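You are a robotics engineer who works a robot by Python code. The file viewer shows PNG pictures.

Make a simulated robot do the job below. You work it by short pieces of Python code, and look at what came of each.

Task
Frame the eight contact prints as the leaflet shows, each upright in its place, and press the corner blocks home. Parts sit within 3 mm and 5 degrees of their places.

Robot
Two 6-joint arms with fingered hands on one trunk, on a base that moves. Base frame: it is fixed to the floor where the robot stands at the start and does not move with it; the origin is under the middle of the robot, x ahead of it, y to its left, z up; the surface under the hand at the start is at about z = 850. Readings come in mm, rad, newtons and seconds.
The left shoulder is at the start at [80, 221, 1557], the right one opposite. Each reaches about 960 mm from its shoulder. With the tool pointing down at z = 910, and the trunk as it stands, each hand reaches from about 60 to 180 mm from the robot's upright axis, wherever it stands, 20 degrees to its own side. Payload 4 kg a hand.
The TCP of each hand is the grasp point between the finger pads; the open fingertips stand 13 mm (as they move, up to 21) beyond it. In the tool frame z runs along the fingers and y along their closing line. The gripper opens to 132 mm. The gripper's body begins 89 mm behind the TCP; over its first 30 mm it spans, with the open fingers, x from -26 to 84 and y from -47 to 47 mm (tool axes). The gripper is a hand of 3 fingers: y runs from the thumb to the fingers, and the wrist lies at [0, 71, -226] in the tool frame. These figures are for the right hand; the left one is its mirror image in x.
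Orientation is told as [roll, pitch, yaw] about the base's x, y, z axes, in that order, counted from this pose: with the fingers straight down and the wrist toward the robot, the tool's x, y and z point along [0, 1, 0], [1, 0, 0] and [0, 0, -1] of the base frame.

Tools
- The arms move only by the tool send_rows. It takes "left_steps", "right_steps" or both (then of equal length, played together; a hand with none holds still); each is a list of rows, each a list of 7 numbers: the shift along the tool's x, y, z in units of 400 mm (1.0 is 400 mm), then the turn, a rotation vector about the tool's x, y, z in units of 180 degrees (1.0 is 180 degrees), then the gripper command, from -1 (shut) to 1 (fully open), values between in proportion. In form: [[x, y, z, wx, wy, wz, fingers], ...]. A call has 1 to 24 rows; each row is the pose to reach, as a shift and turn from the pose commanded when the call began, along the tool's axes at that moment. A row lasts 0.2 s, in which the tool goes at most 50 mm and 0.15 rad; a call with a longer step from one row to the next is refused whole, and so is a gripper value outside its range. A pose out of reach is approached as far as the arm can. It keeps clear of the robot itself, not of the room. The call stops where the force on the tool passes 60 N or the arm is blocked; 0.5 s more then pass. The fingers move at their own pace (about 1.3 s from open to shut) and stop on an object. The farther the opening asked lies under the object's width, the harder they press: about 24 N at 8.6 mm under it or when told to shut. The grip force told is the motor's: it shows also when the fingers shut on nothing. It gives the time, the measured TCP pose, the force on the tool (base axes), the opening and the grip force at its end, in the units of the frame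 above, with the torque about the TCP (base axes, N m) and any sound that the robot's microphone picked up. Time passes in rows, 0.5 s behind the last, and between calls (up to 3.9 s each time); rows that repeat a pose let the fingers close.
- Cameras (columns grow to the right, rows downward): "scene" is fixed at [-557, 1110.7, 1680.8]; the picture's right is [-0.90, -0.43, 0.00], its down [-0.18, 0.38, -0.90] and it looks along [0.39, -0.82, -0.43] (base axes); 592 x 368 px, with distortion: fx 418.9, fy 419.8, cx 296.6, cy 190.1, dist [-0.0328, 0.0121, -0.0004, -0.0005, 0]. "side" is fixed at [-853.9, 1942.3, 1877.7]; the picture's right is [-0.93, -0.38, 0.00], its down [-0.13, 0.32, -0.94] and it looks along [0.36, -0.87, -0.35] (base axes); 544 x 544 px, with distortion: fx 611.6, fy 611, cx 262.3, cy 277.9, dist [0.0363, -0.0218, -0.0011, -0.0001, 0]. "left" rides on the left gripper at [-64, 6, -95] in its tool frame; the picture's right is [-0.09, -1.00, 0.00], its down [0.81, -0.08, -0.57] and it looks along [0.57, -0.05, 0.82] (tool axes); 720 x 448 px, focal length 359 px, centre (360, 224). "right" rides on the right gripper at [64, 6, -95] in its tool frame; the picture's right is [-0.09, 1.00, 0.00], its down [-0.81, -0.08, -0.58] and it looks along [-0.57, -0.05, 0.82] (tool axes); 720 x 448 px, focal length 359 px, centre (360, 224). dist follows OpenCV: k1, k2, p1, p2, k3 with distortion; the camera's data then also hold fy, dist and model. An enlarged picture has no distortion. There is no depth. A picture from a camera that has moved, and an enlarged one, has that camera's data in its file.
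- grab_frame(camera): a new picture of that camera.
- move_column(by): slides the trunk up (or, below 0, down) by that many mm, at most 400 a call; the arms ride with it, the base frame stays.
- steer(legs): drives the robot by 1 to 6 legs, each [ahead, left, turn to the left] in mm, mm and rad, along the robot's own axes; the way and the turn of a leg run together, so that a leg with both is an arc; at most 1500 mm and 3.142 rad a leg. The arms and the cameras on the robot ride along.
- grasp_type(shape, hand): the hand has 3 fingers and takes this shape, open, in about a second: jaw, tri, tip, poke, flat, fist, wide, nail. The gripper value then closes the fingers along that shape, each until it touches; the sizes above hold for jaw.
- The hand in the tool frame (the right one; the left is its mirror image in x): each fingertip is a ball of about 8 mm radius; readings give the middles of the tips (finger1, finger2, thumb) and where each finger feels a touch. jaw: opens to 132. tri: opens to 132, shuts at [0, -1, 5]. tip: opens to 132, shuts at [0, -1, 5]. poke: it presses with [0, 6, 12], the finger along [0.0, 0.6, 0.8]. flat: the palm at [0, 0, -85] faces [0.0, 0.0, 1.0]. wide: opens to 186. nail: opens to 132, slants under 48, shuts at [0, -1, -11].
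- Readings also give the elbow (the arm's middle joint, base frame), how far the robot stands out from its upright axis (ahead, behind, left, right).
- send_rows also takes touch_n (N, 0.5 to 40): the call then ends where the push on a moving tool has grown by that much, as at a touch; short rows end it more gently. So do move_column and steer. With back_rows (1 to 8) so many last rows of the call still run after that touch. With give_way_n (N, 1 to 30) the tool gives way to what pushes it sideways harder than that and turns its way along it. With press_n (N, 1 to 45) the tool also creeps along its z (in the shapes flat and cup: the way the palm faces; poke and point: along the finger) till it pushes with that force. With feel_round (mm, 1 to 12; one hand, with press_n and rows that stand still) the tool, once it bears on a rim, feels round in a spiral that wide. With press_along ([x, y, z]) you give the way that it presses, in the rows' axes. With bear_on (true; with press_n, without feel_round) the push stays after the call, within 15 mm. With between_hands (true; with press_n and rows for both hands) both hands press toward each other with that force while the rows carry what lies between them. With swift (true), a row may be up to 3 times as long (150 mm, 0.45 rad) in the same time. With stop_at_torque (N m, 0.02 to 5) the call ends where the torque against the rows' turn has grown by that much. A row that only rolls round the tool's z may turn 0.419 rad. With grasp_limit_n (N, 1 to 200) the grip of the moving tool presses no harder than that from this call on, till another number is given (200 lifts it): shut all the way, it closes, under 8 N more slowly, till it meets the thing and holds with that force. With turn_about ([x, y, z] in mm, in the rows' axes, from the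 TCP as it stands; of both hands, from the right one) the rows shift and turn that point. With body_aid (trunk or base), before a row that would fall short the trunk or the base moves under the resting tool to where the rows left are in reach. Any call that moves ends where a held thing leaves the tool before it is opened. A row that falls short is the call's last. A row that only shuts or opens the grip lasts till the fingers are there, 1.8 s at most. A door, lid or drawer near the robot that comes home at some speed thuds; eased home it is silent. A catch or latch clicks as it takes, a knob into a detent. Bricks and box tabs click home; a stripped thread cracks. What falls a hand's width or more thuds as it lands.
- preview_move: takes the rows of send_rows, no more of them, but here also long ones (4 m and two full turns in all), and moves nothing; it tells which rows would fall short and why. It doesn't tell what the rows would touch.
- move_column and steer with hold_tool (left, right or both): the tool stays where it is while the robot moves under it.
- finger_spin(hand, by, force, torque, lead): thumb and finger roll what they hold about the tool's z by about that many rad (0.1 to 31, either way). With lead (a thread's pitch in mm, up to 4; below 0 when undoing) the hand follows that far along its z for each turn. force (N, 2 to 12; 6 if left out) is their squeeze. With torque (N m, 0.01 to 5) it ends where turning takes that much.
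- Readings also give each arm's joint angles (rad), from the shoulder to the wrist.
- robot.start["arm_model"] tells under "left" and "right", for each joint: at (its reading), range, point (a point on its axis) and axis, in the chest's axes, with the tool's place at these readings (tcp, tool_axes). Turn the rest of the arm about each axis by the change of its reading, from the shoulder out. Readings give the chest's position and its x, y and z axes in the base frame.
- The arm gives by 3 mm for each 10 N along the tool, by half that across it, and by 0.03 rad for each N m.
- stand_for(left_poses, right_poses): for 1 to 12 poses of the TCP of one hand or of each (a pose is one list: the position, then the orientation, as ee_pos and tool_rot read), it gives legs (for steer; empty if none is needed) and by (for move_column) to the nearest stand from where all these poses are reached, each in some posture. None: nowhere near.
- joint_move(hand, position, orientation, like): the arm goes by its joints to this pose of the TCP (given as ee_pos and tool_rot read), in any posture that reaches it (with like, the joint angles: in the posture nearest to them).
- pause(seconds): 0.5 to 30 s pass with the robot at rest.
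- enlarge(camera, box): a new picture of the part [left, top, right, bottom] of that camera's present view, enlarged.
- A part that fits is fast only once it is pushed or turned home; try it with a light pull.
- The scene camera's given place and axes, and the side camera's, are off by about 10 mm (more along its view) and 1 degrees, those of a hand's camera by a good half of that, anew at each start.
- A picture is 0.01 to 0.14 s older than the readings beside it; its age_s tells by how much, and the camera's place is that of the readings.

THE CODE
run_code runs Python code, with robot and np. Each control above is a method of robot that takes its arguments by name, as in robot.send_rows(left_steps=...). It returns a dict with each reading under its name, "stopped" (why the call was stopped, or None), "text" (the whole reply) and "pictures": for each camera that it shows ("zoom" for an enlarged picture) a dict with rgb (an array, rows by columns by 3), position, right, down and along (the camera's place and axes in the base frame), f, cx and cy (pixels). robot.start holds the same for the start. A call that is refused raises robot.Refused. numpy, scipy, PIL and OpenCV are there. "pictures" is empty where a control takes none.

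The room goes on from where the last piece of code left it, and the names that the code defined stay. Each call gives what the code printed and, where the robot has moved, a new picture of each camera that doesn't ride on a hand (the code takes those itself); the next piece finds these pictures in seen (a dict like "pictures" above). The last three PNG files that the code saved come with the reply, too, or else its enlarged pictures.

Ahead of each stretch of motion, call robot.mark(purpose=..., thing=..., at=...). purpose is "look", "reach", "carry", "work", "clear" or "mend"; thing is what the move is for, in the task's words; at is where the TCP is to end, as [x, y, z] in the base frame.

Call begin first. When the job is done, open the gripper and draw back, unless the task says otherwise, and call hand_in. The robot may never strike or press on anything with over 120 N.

Request:
begin()

```text
The code runs in /workdir/runs/start0.
time: 0.0
left_ee_pos: [600.7, 221.1, 941.2]
left_tool_rot: [0.0, 0.004, 0.001]
left_contact_force: [-0.6, 0.3, 0.1]
left_wrist_torque: [0.02, 0.01, 0.03]
left_gripper_width: 132.0
left_grip_force: 0.0
left_shape: jaw
left_fingertips: [[-11.7, 74.2, 5.0], [12.0, 74.3, 5.2], [0.3, -75.3, 4.0]]
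left_joint angles: [0.0, 0.681, 0.0, 0.646, 0.0, -2.023, 0.0]
left_elbow: [345.9, 221.2, 1288.7]
right_ee_pos: [584.5, -93.4, 942.1]
right_tool_rot: [-0.001, 0.002, -0.002]
right_contact_force: [0.4, -0.1, -0.9]
right_wrist_torque: [-0.02, 0.0, 0.01]
right_gripper_width: 131.9
right_grip_force: 0.1
right_shape: jaw
right_fingertips: [[11.7, 73.6, 5.7], [-11.8, 74.5, 4.4], [0.0, -75.3, 3.4]]
right_joint angles: [-0.222, 0.663, 0.0, 0.681, 0.157, -2.023, 0.239]
right_elbow: [332.3, -162.1, 1285.5]
trunk travel left (down, up): [-809.0, 31.0]
robot x, y, heading: [1.4, 1.6, -0.001]
stands out: [727.0, 290.0, 293.0, 306.0]
chest position: [5.8, 1.6, 1556.6]
chest axes: [[1.0, 0.0, -0.0035], [0.0, 1.0, -0.0004], [0.0035, 0.0004, 1.0]]
at 0 s; pictures: scene, side
```

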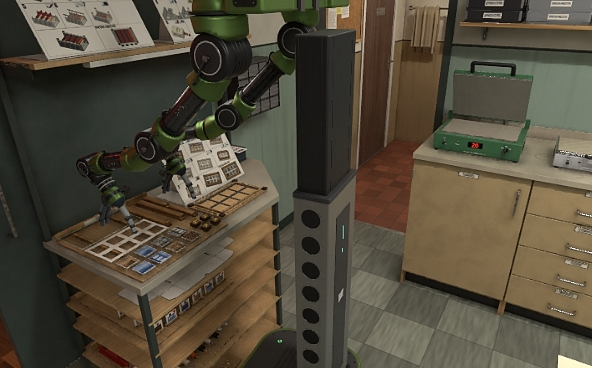

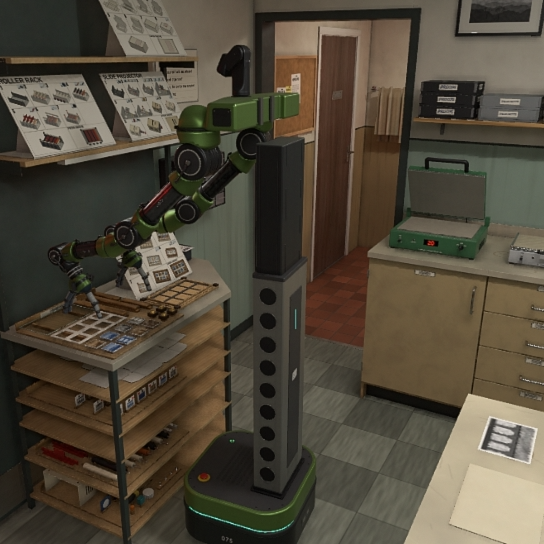

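```python
from PIL import Image
import numpy as np
def save(p,name,scale=1):
    im=Image.fromarray(np.asarray(p['rgb']).astype(np.uint8))
    if scale!=1: im=im.resize((int(im.width*scale),int(im.height*scale)),Image.LANCZOS)
    im.save(name)
print(robot.start.keys())
r=robot.enlarge(camera='scene',box=[40,120,290,300]); print(r['text']); save(r['pictures']['zoom'],'z1.png')
L=robot.grab_frame(camera='left'); R=robot.grab_frame(camera='right')
print(L['text']); 
print({k:v for k,v in L['pictures']['left'].items() if k!='rgb'})
save(L['pictures']['left'],'l.png',1.5); save(R['pictures']['right'],'r.png',1.5)
```

```text
dict_keys(['stopped', 'text', 'time', 'left_ee_pos', 'left_tool_rot', 'left_contact_force', 'left_wrist_torque', 'left_gripper_width', 'left_grip_force', 'left_shape', 'left_fingertips', 'left_joint angles', 'left_elbow', 'right_ee_pos', 'right_tool_rot', 'right_contact_force', 'right_wrist_torque', 'right_gripper_width', 'right_grip_force', 'right_shape', 'right_fingertips', 'right_joint angles', 'right_elbow', 'trunk travel left (down, up)', 'robot x, y, heading', 'stands out', 'chest position', 'chest axes', 'pictures', 'arm_model'])
2.05 times; it has an f, cx and cy of its own
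taken
{'position': array([ 607.8,  159.6, 1035.8]), 'right': array([-0.9955, -0.0944,  0.0017]), 'down': array([-0.0762,  0.8149,  0.5746]), 'along': array([-0.0556,  0.5719, -0.8184]), 'f': 359.2, 'cx': 360.0, 'cy': 224.0, 'age_s': 0.028}
at 0 s; pictures: z1.png, l.png, r.png
```

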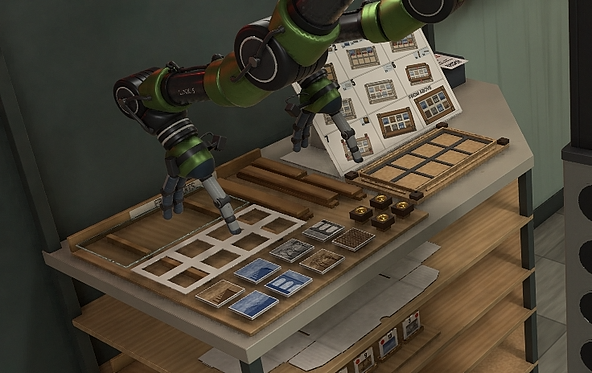

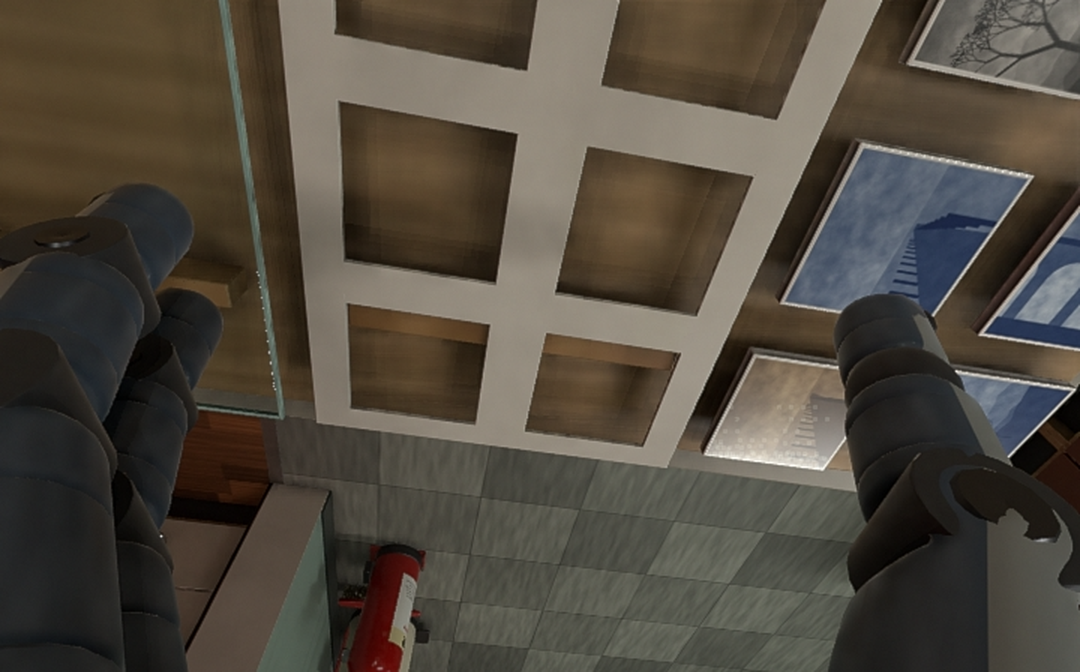

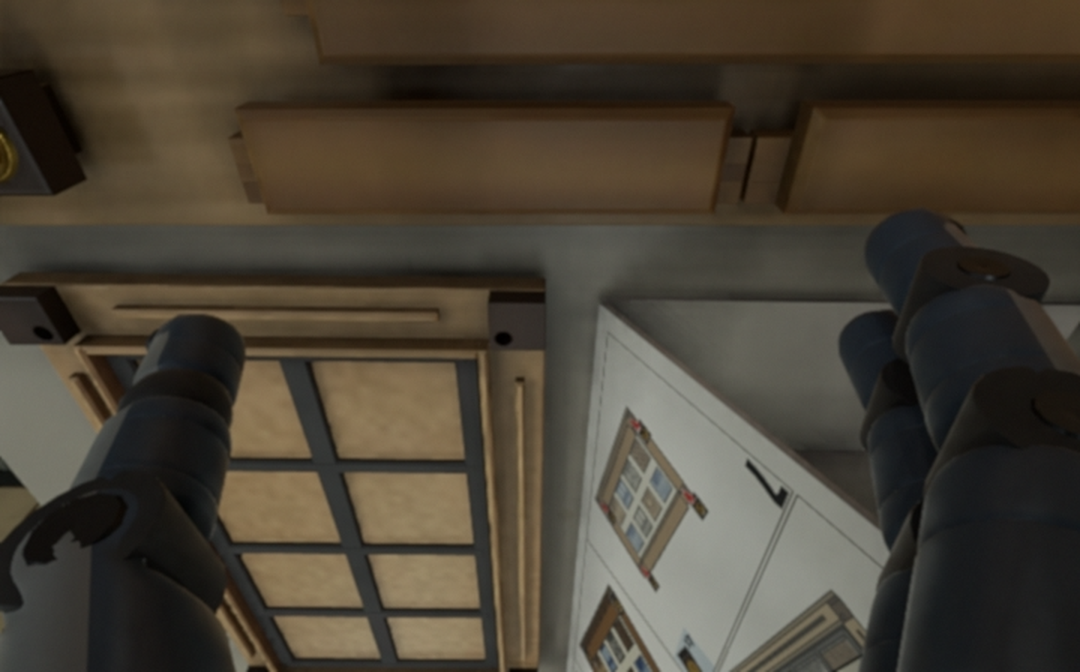

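```python
r=robot.enlarge(camera='scene',box=[160,125,255,205]); print(r['text']); save(r['pictures']['zoom'],'z1.png',2)
r=robot.enlarge(camera='side',box=[110,220,205,315]); print(r['text']); save(r['pictures']['zoom'],'z2.png',2)
r=robot.enlarge(camera='scene',box=[110,205,220,280]); print(r['text']); save(r['pictures']['zoom'],'z3.png',2)
```

```text
4.66 times; it has an f, cx and cy of its own
5.73 times; it has an f, cx and cy of its own
4.95 times; it has an f, cx and cy of its own
at 0 s; pictures: z1.png, z2.png, z3.png
```

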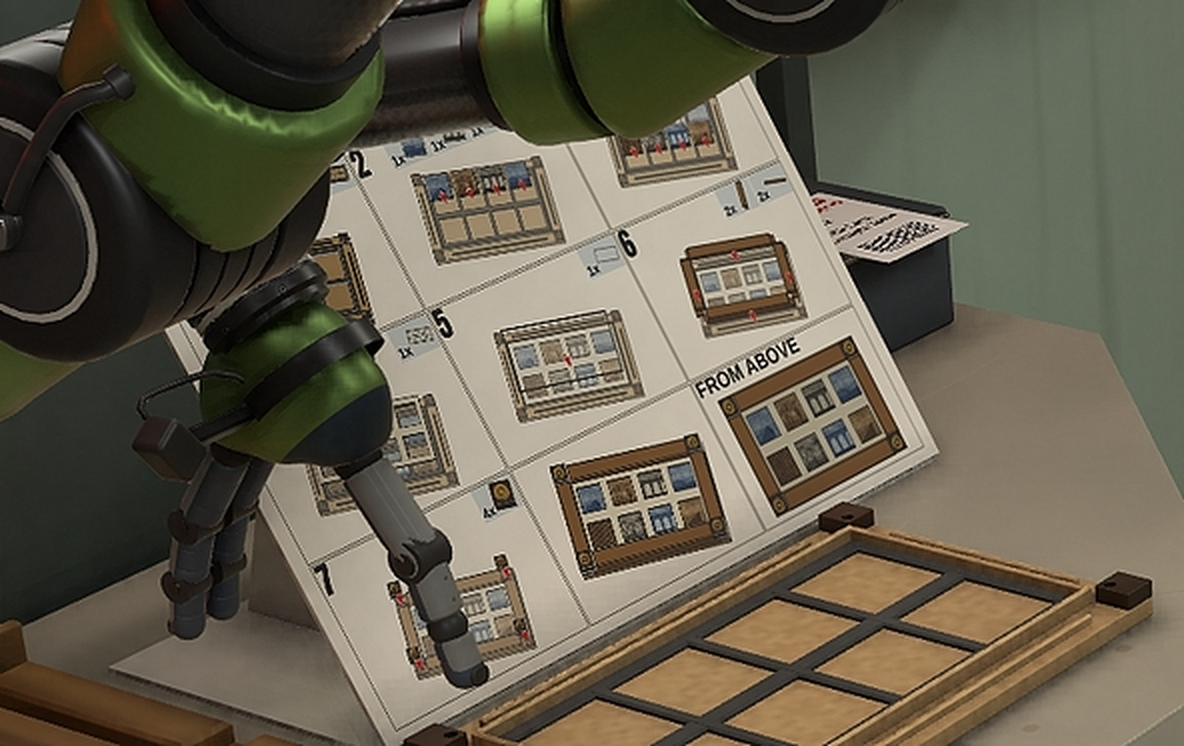

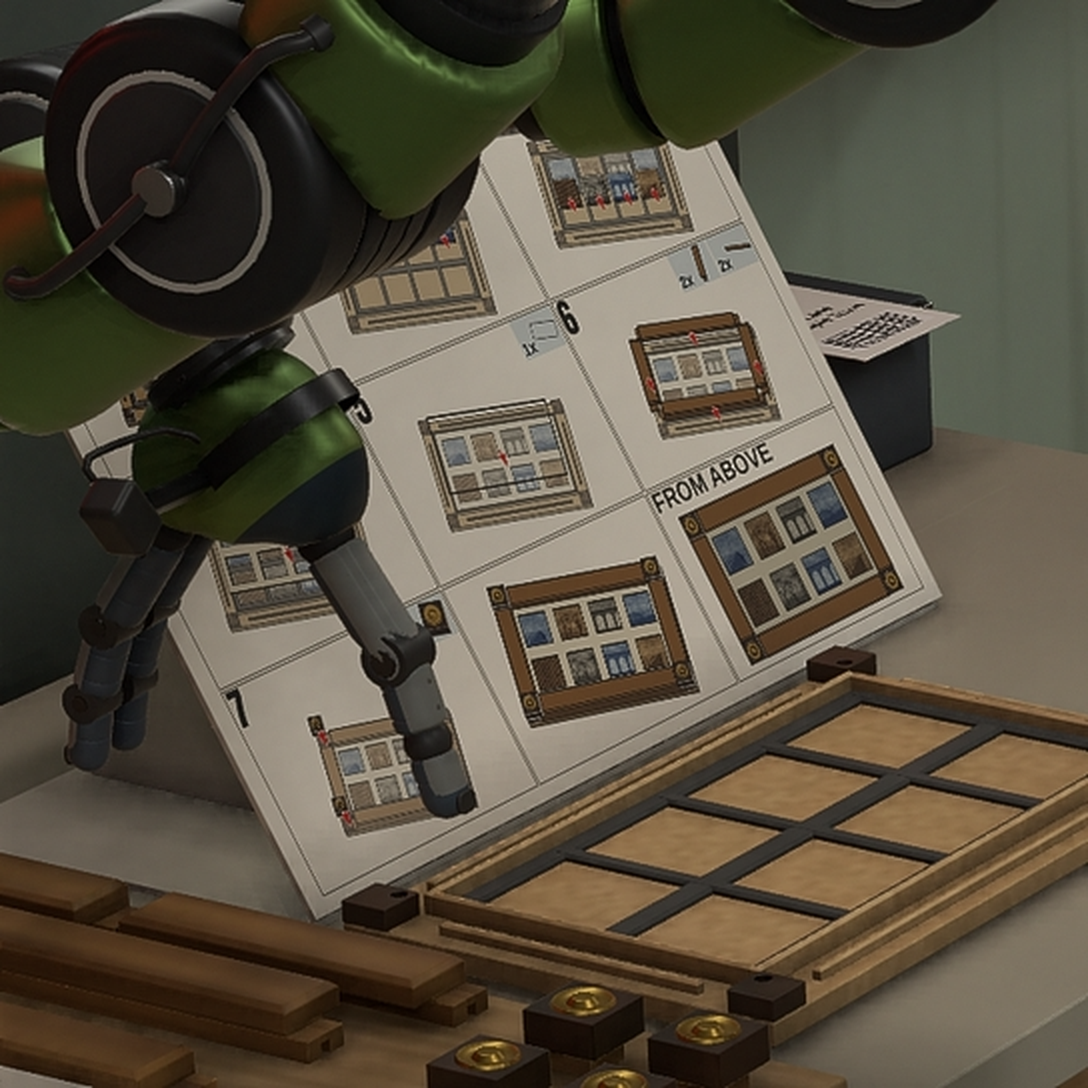

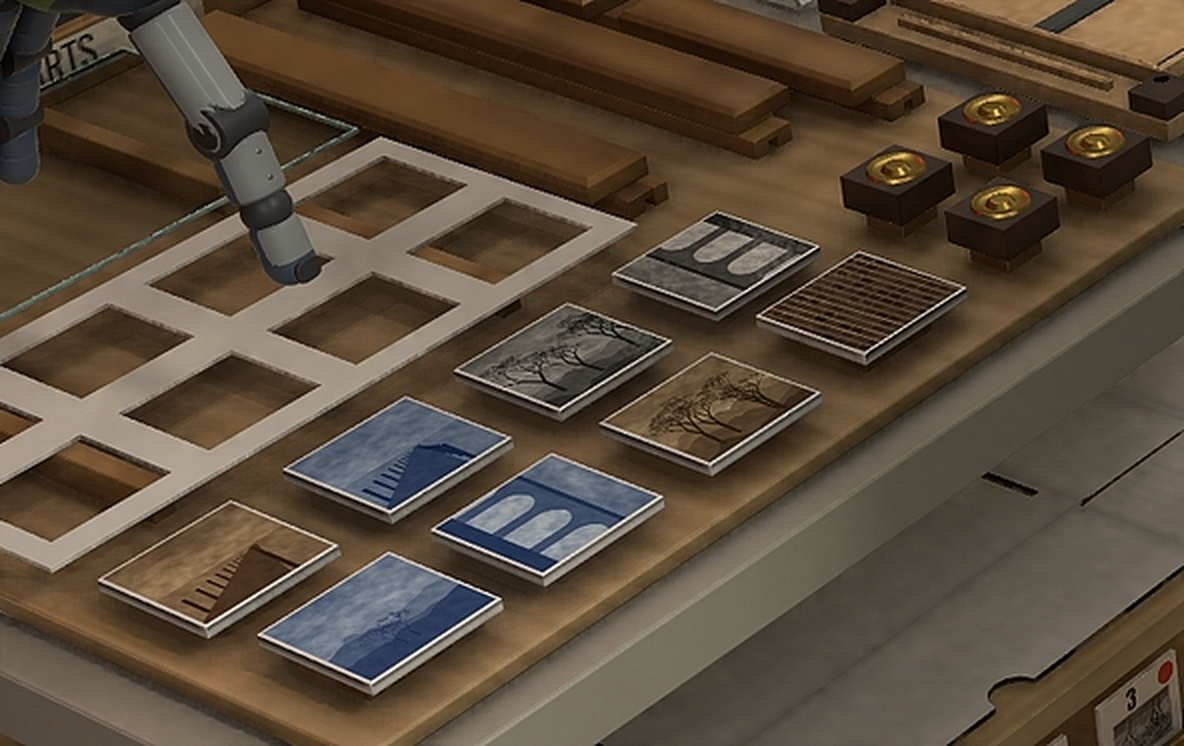

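```python
import cv2
from scipy.spatial.transform import Rotation as Rot
def cam(p): return {k:(np.array(v,float) if k in('position','right','down','along') else v) for k,v in p.items()}
def proj(p,X):
    X=np.atleast_2d(np.array(X,float))-np.array(p['position'])
    x=X@np.array(p['right']);y=X@np.array(p['down']);z=X@np.array(p['along'])
    return np.stack([p['cx']+p['f']*x/z,p['cy']+p.get('fy',p['f'])*y/z],-1)
def ray(p,u,v):
    d=np.array(p['along'])+np.array(p['right'])*(u-p['cx'])/p['f']+np.array(p['down'])*(v-p['cy'])/p.get('fy',p['f'])
    return d/np.linalg.norm(d)
def onz(p,u,v,z):
    d=ray(p,u,v);o=np.array(p['position']);return o+d*(z-o[2])/d[2]
def ortho(p,z,x0,x1,y0,y1,s=2.0):
    # top view: up = +x, left = +y
    W=int((y1-y0)*s);H=int((x1-x0)*s)
    ys=y1-(np.arange(W)+.5)/s; xs=x1-(np.arange(H)+.5)/s
    Y,X=np.meshgrid(ys,xs)
    P=np.stack([X.ravel(),Y.ravel(),np.full(X.size,z)],-1)
    uv=proj(p,P).reshape(H,W,2).astype(np.float32)
    return cv2.remap(np.asarray(p['rgb']).astype(np.uint8),uv[...,0],uv[...,1],cv2.INTER_CUBIC)
def grid(im,x0,x1,y0,y1,s,step=50):
    im=im.copy()
    for x in np.arange(np.ceil(x0/step)*step,x1,step):
        r=int((x1-x)*s); cv2.line(im,(0,r),(12,r),(255,255,0),1); cv2.putText(im,str(int(x)),(14,r+4),0,0.4,(255,255,0),1)
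        for y in np.arange(np.ceil(y0/step)*step,y1,step):
            c=int((y1-y)*s); cv2.drawMarker(im,(c,r),(255,255,0),0,5,1)
    for y in np.arange(np.ceil(y0/step)*step,y1,step):
        c=int((y1-y)*s); cv2.putText(im,str(int(y)),(c-12,12),0,0.4,(255,255,0),1)
    return im
def sv(a,name): Image.fromarray(a).save(name)
r=robot.enlarge(camera='scene',box=[40,160,285,300]); ps=r['pictures']['zoom']
print({k:v for k,v in ps.items() if k!='rgb'})
sv(grid(ortho(ps,860,350,850,-600,500,1.3),350,850,-600,500,1.3),'o1.png')
r=robot.enlarge(camera='side',box=[160,255,196,291]); save(r['pictures']['zoom'],'z2.png',1.5);print(r['text'])
r=robot.enlarge(camera='scene',box=[205,148,253,178]); save(r['pictures']['zoom'],'z3.png',2);print(r['text'])
```

```text
{'position': array([-557. , 1110.7, 1680.8]), 'right': array([-0.903 , -0.4296,  0.    ]), 'down': array([-0.1831,  0.3849, -0.9046]), 'along': array([ 0.3887, -0.8169, -0.4262]), 'f': 999.7, 'cx': 619.5, 'cy': 90.1, 'age_s': 0.027}
15.11 times; it has an f, cx and cy of its own
12.30 times; it has an f, cx and cy of its own
at 0 s; pictures: o1.png, z2.png, z3.png
```

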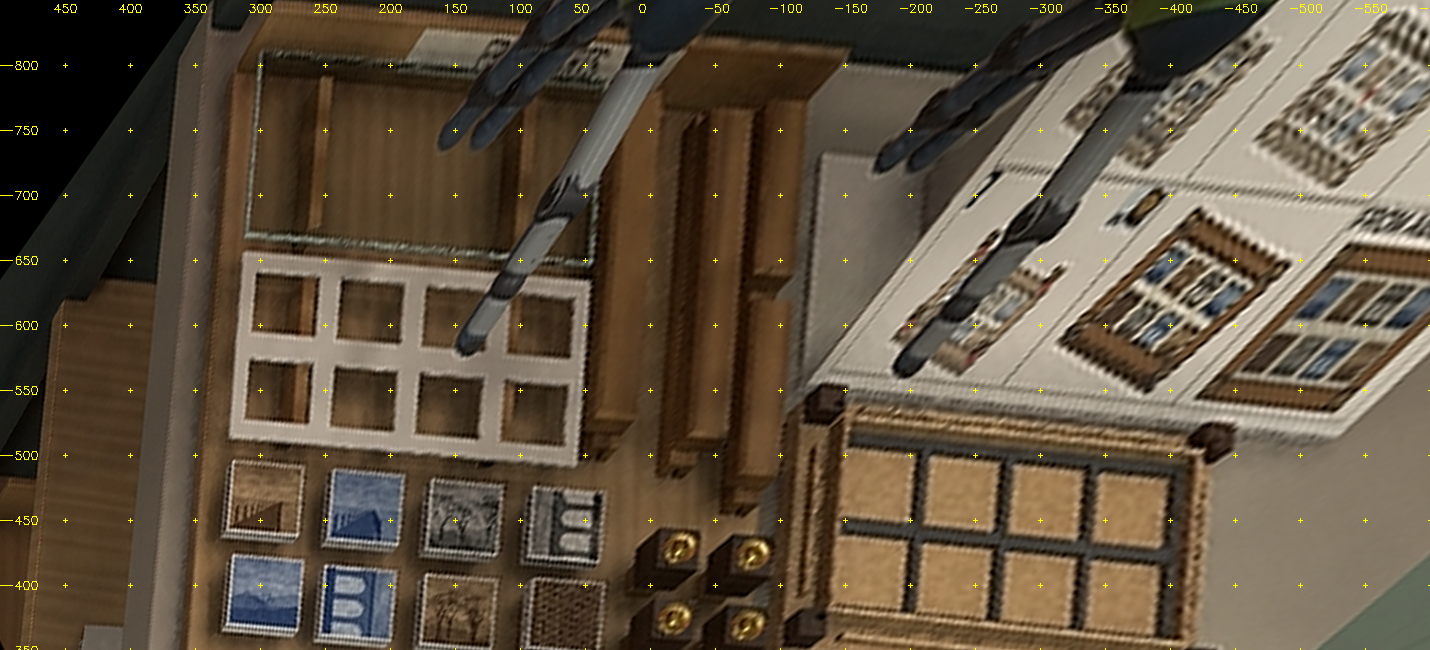

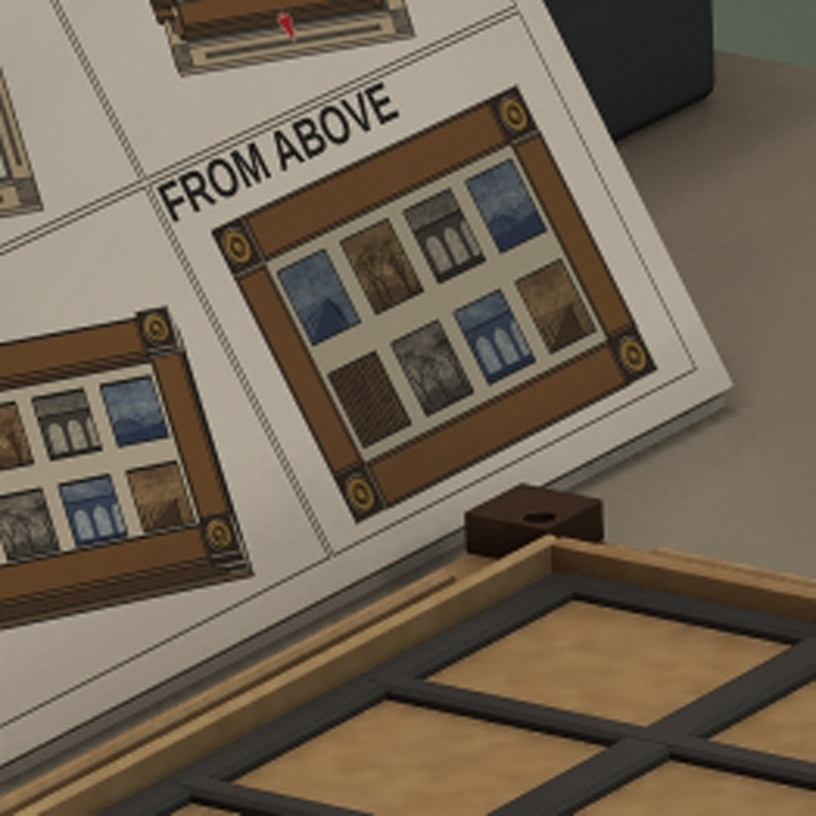

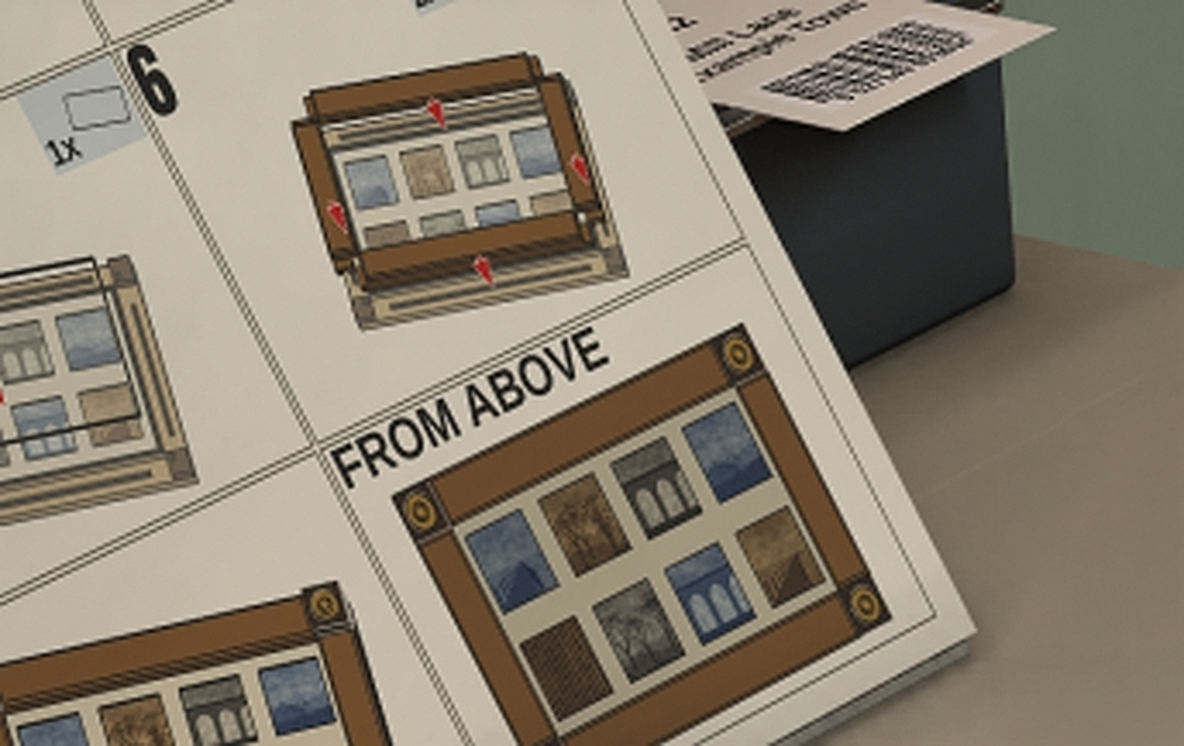

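```python
def zoomX(camname,X,w,h=None):
    p0=robot.start['pictures'][camname]
    uv=proj(p0,X)[0]
    h=h or w*p0['rgb'].shape[0]/p0['rgb'].shape[1]
    return robot.enlarge(camera=camname,box=[float(uv[0]-w/2),float(uv[1]-h/2),float(uv[0]+w/2),float(uv[1]+h/2)])['pictures']['zoom']
pz=zoomX('scene',[420,170,860],98)
a=grid(ortho(pz,860,320,520,0,350,4),320,520,0,350,4); sv(a,'o1.png')
pz2=zoomX('side',[420,170,860],90)
a=grid(ortho(pz2,860,300,520,0,350,4),300,520,0,350,4); sv(a,'o2.png')
pl=robot.enlarge(camera='scene',box=[205,148,253,184])['pictures']['zoom']; save(pl,'z3.png',2)
```

```text
at 0 s; pictures: o1.png, o2.png, z3.png
```

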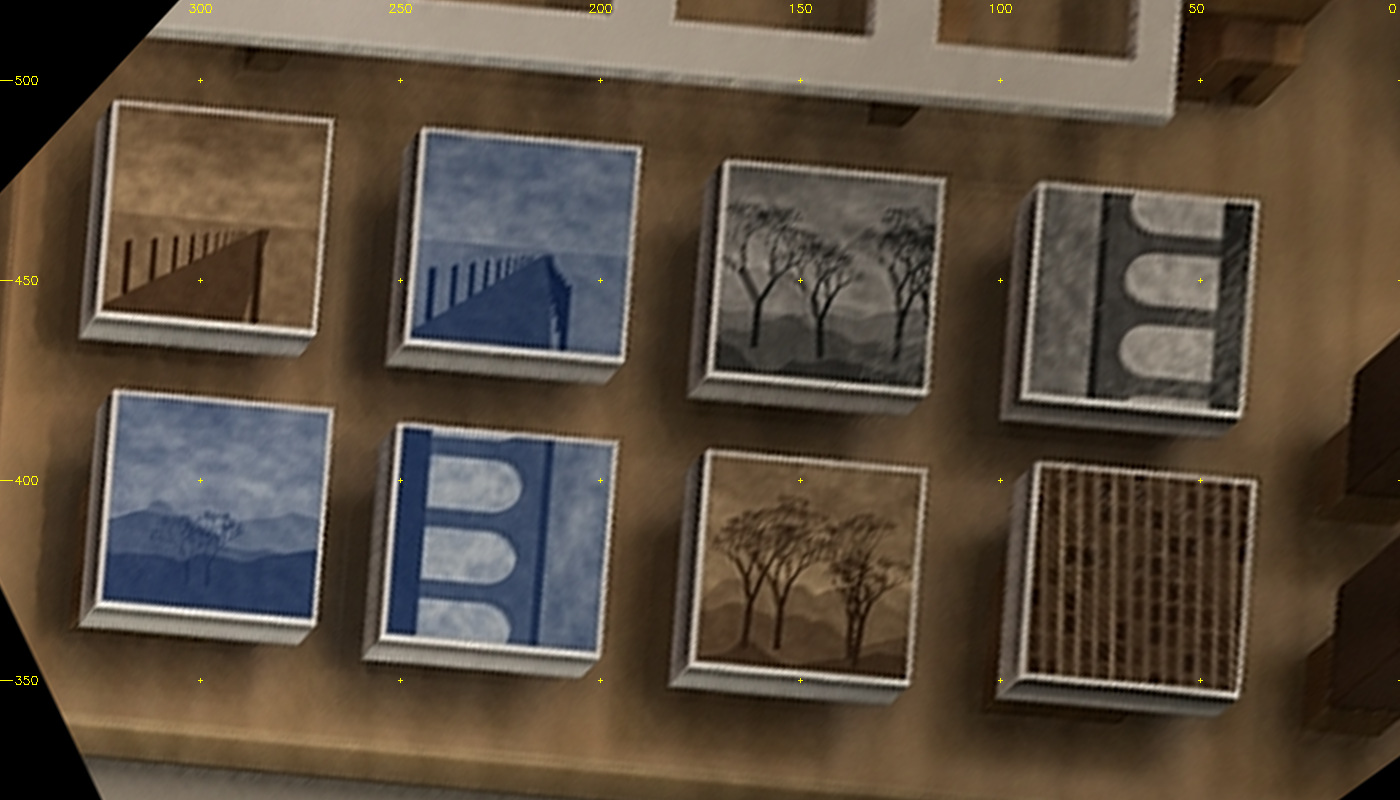

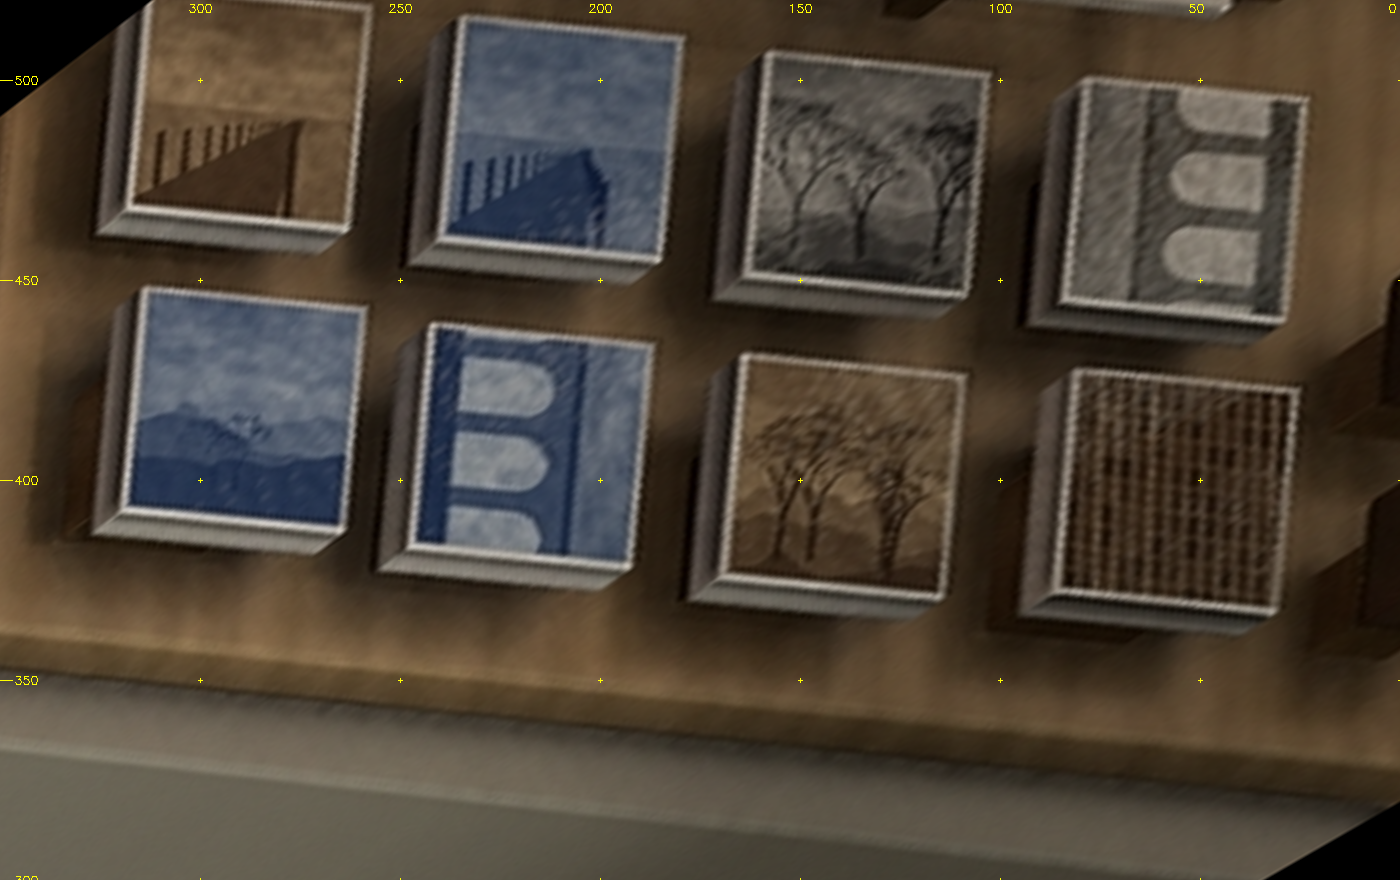

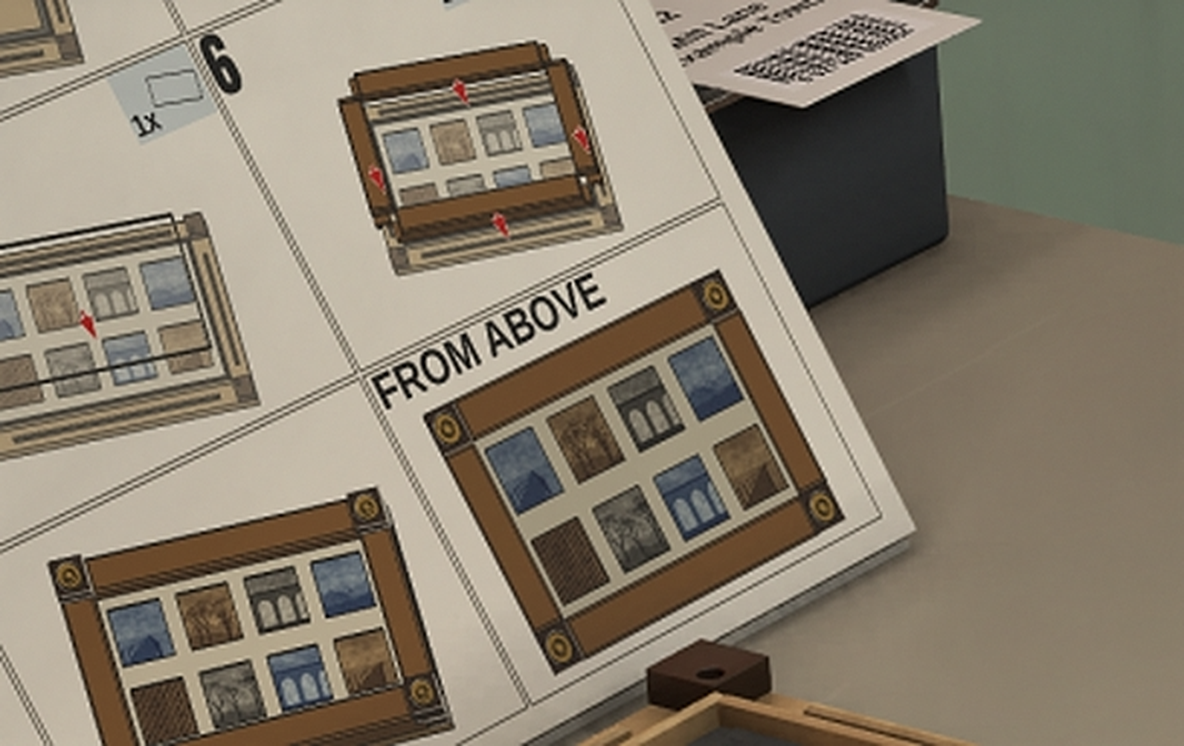

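```python
p=zoomX('scene',[480,-30,860],60); save(p,'z1.png',2)
p=zoomX('side',[480,-30,860],60); save(p,'z2.png',2)
p=zoomX('scene',[450,-270,860],98); save(p,'z3.png',2)
import json
print(robot.start['arm_model'])
```

```text
{'left': {'at': [0.0, 0.68033, 0.0, 0.64647, 0.0, -2.02336, 0.0], 'range': [[-1.8675, 1.8675], [-1.15192, 2.16421], [0.0, 0.0], [0.03491, 2.56563], [-2.86234, 2.86234], [-2.00713, 2.00713], [-3.00197, 3.00197]], 'point': [[74.1, 220.2, 104.1], [74.5, 220.3, 0.5], [145.6, 220.3, -86.7], [340.8, 220.4, -266.2], [438.1, 220.4, -329.1], [664.0, 220.4, -384.5], [619.3, 220.4, -438.3]], 'axis': [[-0.0035, -0.0004, 1.0], [0.0, -1.0, -0.0004], [0.0, 0.0, 0.0], [0.0, -1.0, -0.0004], [-0.9712, -0.0001, 0.2381], [0.0, -1.0, -0.0004], [0.6388, -0.0003, 0.7694]], 'slides': [False, False, False, False, False, False, False], 'tcp': [594.4, 220.5, -610.5], 'tool_axes': [[0.0, 1.0, 0.0004], [1.0, 0.0, 0.0052], [0.0052, 0.0004, -1.0]]}, 'right': {'at': [-0.22131, 0.6627, 0.0, 0.68085, 0.15691, -2.02231, 0.23981], 'range': [[-1.8675, 1.8675], [-1.15192, 2.16421], [0.0, 0.0], [0.03491, 2.56563], [-2.86234, 2.86234], [-2.00713, 2.00713], [-3.00197, 3.00197]], 'point': [[74.1, -221.4, 103.9], [74.5, -221.4, 0.3], [142.3, -206.2, -88.1], [329.7, -164.1, -271.0], [425.6, -142.5, -332.3], [646.9, -92.8, -383.9], [602.2, -92.8, -437.8]], 'axis': [[0.0035, 0.0004, -1.0], [0.2195, -0.9756, 0.0004], [0.0, 0.0, 0.0], [0.2195, -0.9756, 0.0004], [0.9513, 0.2139, -0.2219], [0.183, -0.9713, -0.1519], [-0.6383, 0.0001, -0.7698]], 'slides': [False, False, False, False, False, False, False], 'tcp': [577.5, -92.7, -609.9], 'tool_axes': [[-0.0001, 1.0, 0.0003], [1.0, 0.0001, 0.0059], [0.0059, 0.0003, -1.0]]}}
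at 0 s; pictures: z1.png, z2.png, z3.png
```

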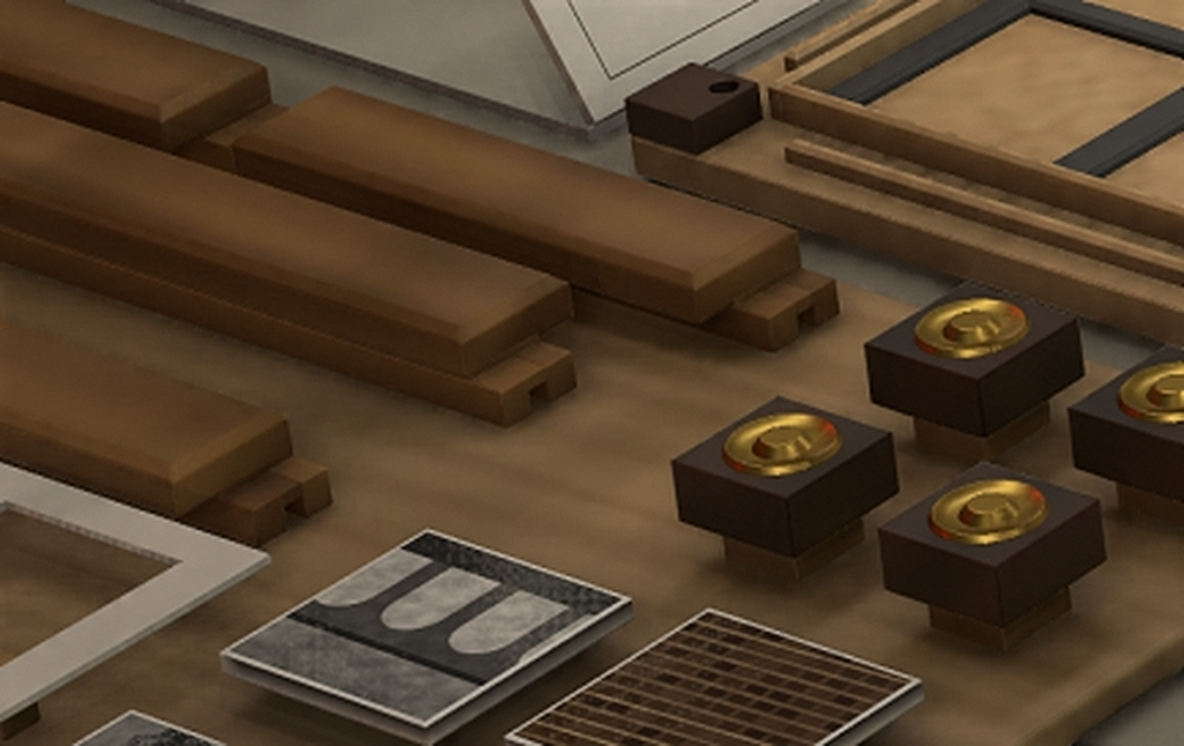

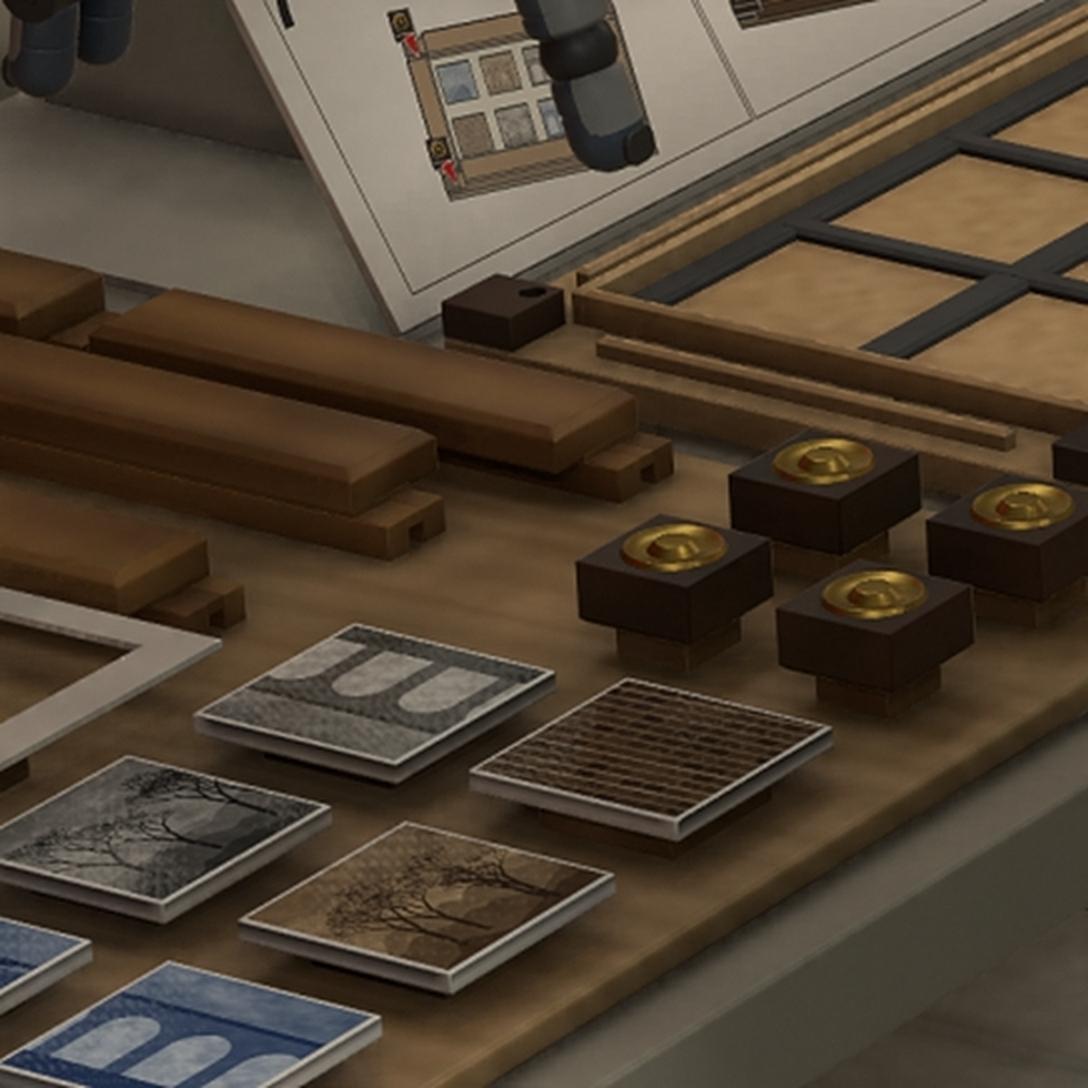

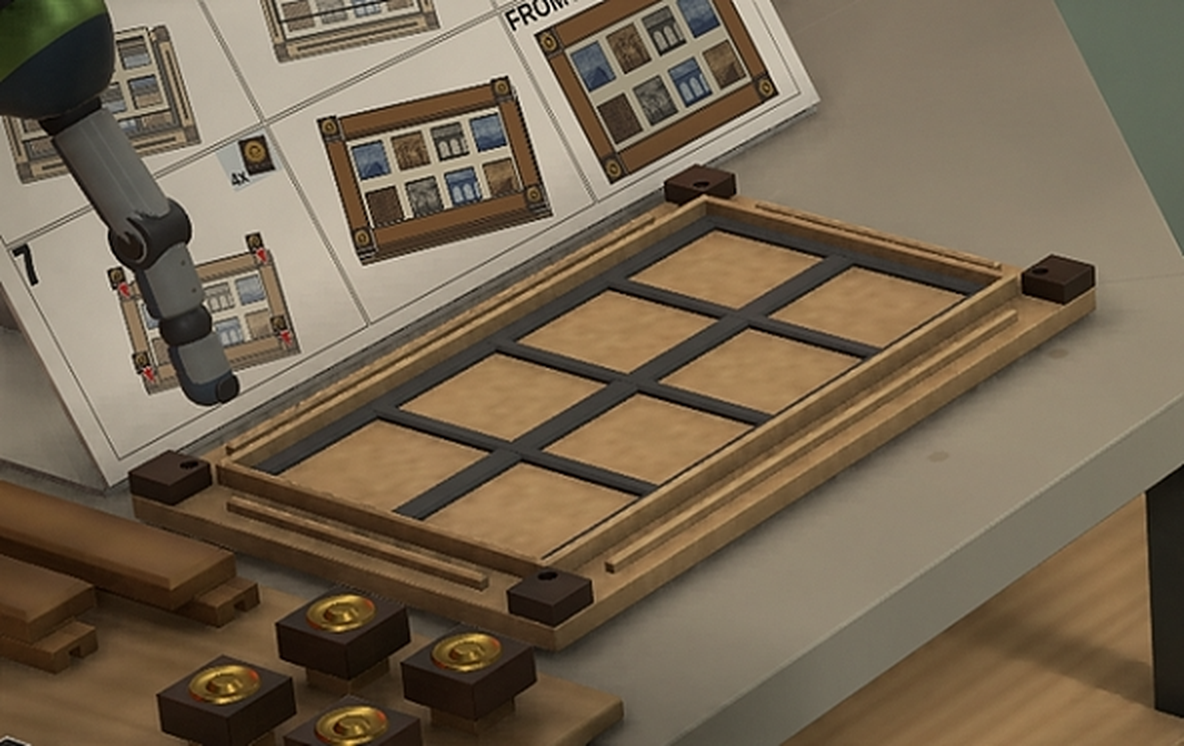

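```python
from scipy.optimize import least_squares
AM=robot.start['arm_model']
R0=np.array([[0,1,0],[1,0,0],[0,0,-1.]]).T   # columns: tool x,y,z
def rpy2R(r): return Rot.from_euler('xyz',r).as_matrix()@R0
def R2rpy(R): return Rot.from_matrix(R@R0.T).as_euler('xyz')
JI=[0,1,3,4,5,6]
def fk(hand,q,chest=np.array([5.8,1.6,1556.6]),pts=False):
    m=AM[hand];R=np.eye(3);t=np.zeros(3);P=[]
    for i in JI:
        a=np.array(m['axis'][i]);a=a/np.linalg.norm(a);p=np.array(m['point'][i])
        P.append(R@p+t+chest)
        Ri=Rot.from_rotvec(a*(q[i]-m['at'][i])).as_matrix()
        t=t+R@(p-Ri@p);R=R@Ri
    pos=R@np.array(m['tcp'])+t+chest;Rt=R@np.array(m['tool_axes']).T
    return (pos,Rt,P) if pts else (pos,Rt)
def ik(hand,pos,R,q0,chest):
    m=AM[hand];lo=np.array([m['range'][i][0] for i in JI]);hi=np.array([m['range'][i][1] for i in JI])
    def f(x):
        q=np.zeros(7);q[JI]=x;p,Rt=fk(hand,q,chest)
        return np.r_[p-pos,200*Rot.from_matrix(Rt@R.T).as_rotvec()]
    x0=np.clip(np.array(q0)[JI],lo+1e-3,hi-1e-3)
    s=least_squares(f,x0,bounds=(lo,hi),max_nfev=40)
    q=np.zeros(7);q[JI]=s.x
    return q,np.linalg.norm(s.fun),np.min(np.r_[s.x-lo,hi-s.x])
import time
t=time.time()
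for dz in [0,-100,-200,-300]:
  ch=np.array([5.8,1.6,1556.6+dz]);print('dz',dz)
  for name,P in [('prFarL',[465,295,870]),('prNearR',[375,65,870]),('frFarL',[480,-175,870]),('frNearR',[395,-365,870]),('glass',[730,170,880]),('rail',[690,-90,880])]:
    s=name.ljust(8)
    for yaw in [-180,-135,-90,-45,0,45,90,135,180]:
        q0=np.array(AM['right']['at']);q=q0
        # walk in yaw
        for yy in np.linspace(0,yaw,int(abs(yaw)/45)+1):
            q,e,mg=ik('right',np.array(P,float),rpy2R([0,0,np.radians(yy)]),q,ch)
        s+=f' {yaw}:'+('--  ' if e>1 else f'{mg:.2f}')
    print(s)
print(time.time()-t)
```

```text
dz 0
prFarL   -180:--   -135:--   -90:--   -45:--   0:--   45:--   90:--   135:--   180:--  
prNearR  -180:--   -135:--   -90:0.94 -45:0.45 0:0.10 45:--   90:0.11 135:0.46 180:0.96
frFarL   -180:--   -135:0.88 -90:0.51 -45:0.13 0:--   45:0.06 90:0.39 135:0.87 180:0.06
frNearR  -180:0.60 -135:0.64 -90:0.18 -45:--   0:--   45:0.22 90:0.69 135:0.48 180:--  
glass    -180:--   -135:--   -90:--   -45:--   0:--   45:--   90:--   135:--   180:--  
rail     -180:--   -135:--   -90:--   -45:--   0:--   45:--   90:--   135:--   180:--  
dz -100
prFarL   -180:--   -135:--   -90:--   -45:--   0:--   45:--   90:--   135:--   180:--  
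prNearR  -180:--   -135:--   -90:0.70 -45:0.21 0:--   45:--   90:--   135:0.23 180:0.71
frFarL   -180:--   -135:--   -90:--   -45:--   0:--   45:--   90:--   135:--   180:--  
frNearR  -180:--   -135:--   -90:--   -45:--   0:--   45:--   90:--   135:--   180:--  
glass    -180:--   -135:--   -90:--   -45:--   0:--   45:--   90:--   135:--   180:--  
rail     -180:--   -135:--   -90:--   -45:--   0:--   45:--   90:--   135:--   180:--  
dz -200
prFarL   -180:--   -135:--   -90:--   -45:--   0:--   45:--   90:--   135:0.32 180:0.66
prNearR  -180:--   -135:--   -90:--   -45:--   0:--   45:--   90:--   135:--   180:--  
frFarL   -180:--   -135:--   -90:--   -45:--   0:--   45:--   90:--   135:--   180:--  
frNearR  -180:--   -135:--   -90:--   -45:--   0:--   45:--   90:--   135:--   180:--  
glass    -180:--   -135:--   -90:--   -45:--   0:--   45:--   90:--   135:--   180:--  
rail     -180:--   -135:--   -90:--   -45:--   0:--   45:--   90:--   135:--   180:--  
dz -300
prFarL   -180:--   -135:--   -90:--   -45:--   0:--   45:--   90:0.02 135:--   180:--  
prNearR  -180:--   -135:--   -90:--   -45:--   0:--   45:--   90:--   135:--   180:--  
frFarL   -180:--   -135:--   -90:--   -45:--   0:--   45:--   90:--   135:--   180:--  
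frNearR  -180:--   -135:--   -90:--   -45:--   0:--   45:--   90:--   135:--   180:--  
glass    -180:--   -135:--   -90:--   -45:--   0:--   45:--   90:--   135:--   180:--  
rail     -180:--   -135:--   -90:--   -45:--   0:--   45:--   90:--   135:--   180:--  
43.37855887413025
at 0 s; pictures: none, as the robot has not moved
```

```python
def rotm(a,th):
    a=a/np.linalg.norm(a);K=np.array([[0,-a[2],a[1]],[a[2],0,-a[0]],[-a[1],a[0],0]])
    return np.eye(3)+np.sin(th)*K+(1-np.cos(th))*K@K
ZM={}
for hand in('left','right'):
    m=AM[hand];R=np.eye(3);t=np.zeros(3);A=[];P=[]
    for i in JI:
        a=np.array(m['axis'][i]);a/=np.linalg.norm(a);p=np.array(m['point'][i])
        A.append(R@a);P.append(R@p+t)
        Ri=rotm(a,-m['at'][i]);t=t+R@(p-Ri@p);R=R@Ri
    ZM[hand]=dict(A=np.array(A),P=np.array(P),tcp=R@np.array(m['tcp'])+t,R=R@np.array(m['tool_axes']).T)
    print(hand,np.round(A,3),np.round(P,1),ZM[hand]['tcp'],np.round(ZM[hand]['R'],3))
```

```text
left [[-0.003 -0.     1.   ]
 [ 0.    -1.    -0.   ]
 [-0.    -1.    -0.   ]
 [-0.004 -0.     1.   ]
 [ 0.    -1.    -0.   ]
 [-0.004 -0.     1.   ]] [[ 7.410e+01  2.202e+02  1.041e+02]
 [ 7.450e+01  2.203e+02  5.000e-01]
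 [ 1.137e+02  2.204e+02 -3.743e+02]
 [ 7.620e+01  2.205e+02 -4.840e+02]
 [ 7.700e+01  2.205e+02 -7.165e+02]
 [ 7.730e+01  2.205e+02 -7.865e+02]] [ 168.63908528  220.62962144 -934.55360293] [[-0.     0.764  0.646]
 [ 1.    -0.     0.   ]
 [ 0.     0.646 -0.764]]
right [[ 0.003  0.    -1.   ]
 [-0.    -1.    -0.   ]
 [-0.    -1.    -0.   ]
 [ 0.003  0.    -1.   ]
 [ 0.    -1.    -0.   ]
 [ 0.003  0.    -1.   ]] [[ 7.410e+01 -2.214e+02  1.039e+02]
 [ 7.450e+01 -2.214e+02  3.000e-01]
 [ 1.138e+02 -2.213e+02 -3.745e+02]
 [ 7.620e+01 -2.212e+02 -4.841e+02]
 [ 7.700e+01 -2.212e+02 -7.167e+02]
 [ 7.730e+01 -2.211e+02 -7.867e+02]] [ 168.59702772 -221.02672033 -934.6459141 ] [[-0.     0.764  0.645]
 [ 1.    -0.     0.   ]
 [ 0.     0.645 -0.764]]
at 0 s; pictures: none, as the robot has not moved
```

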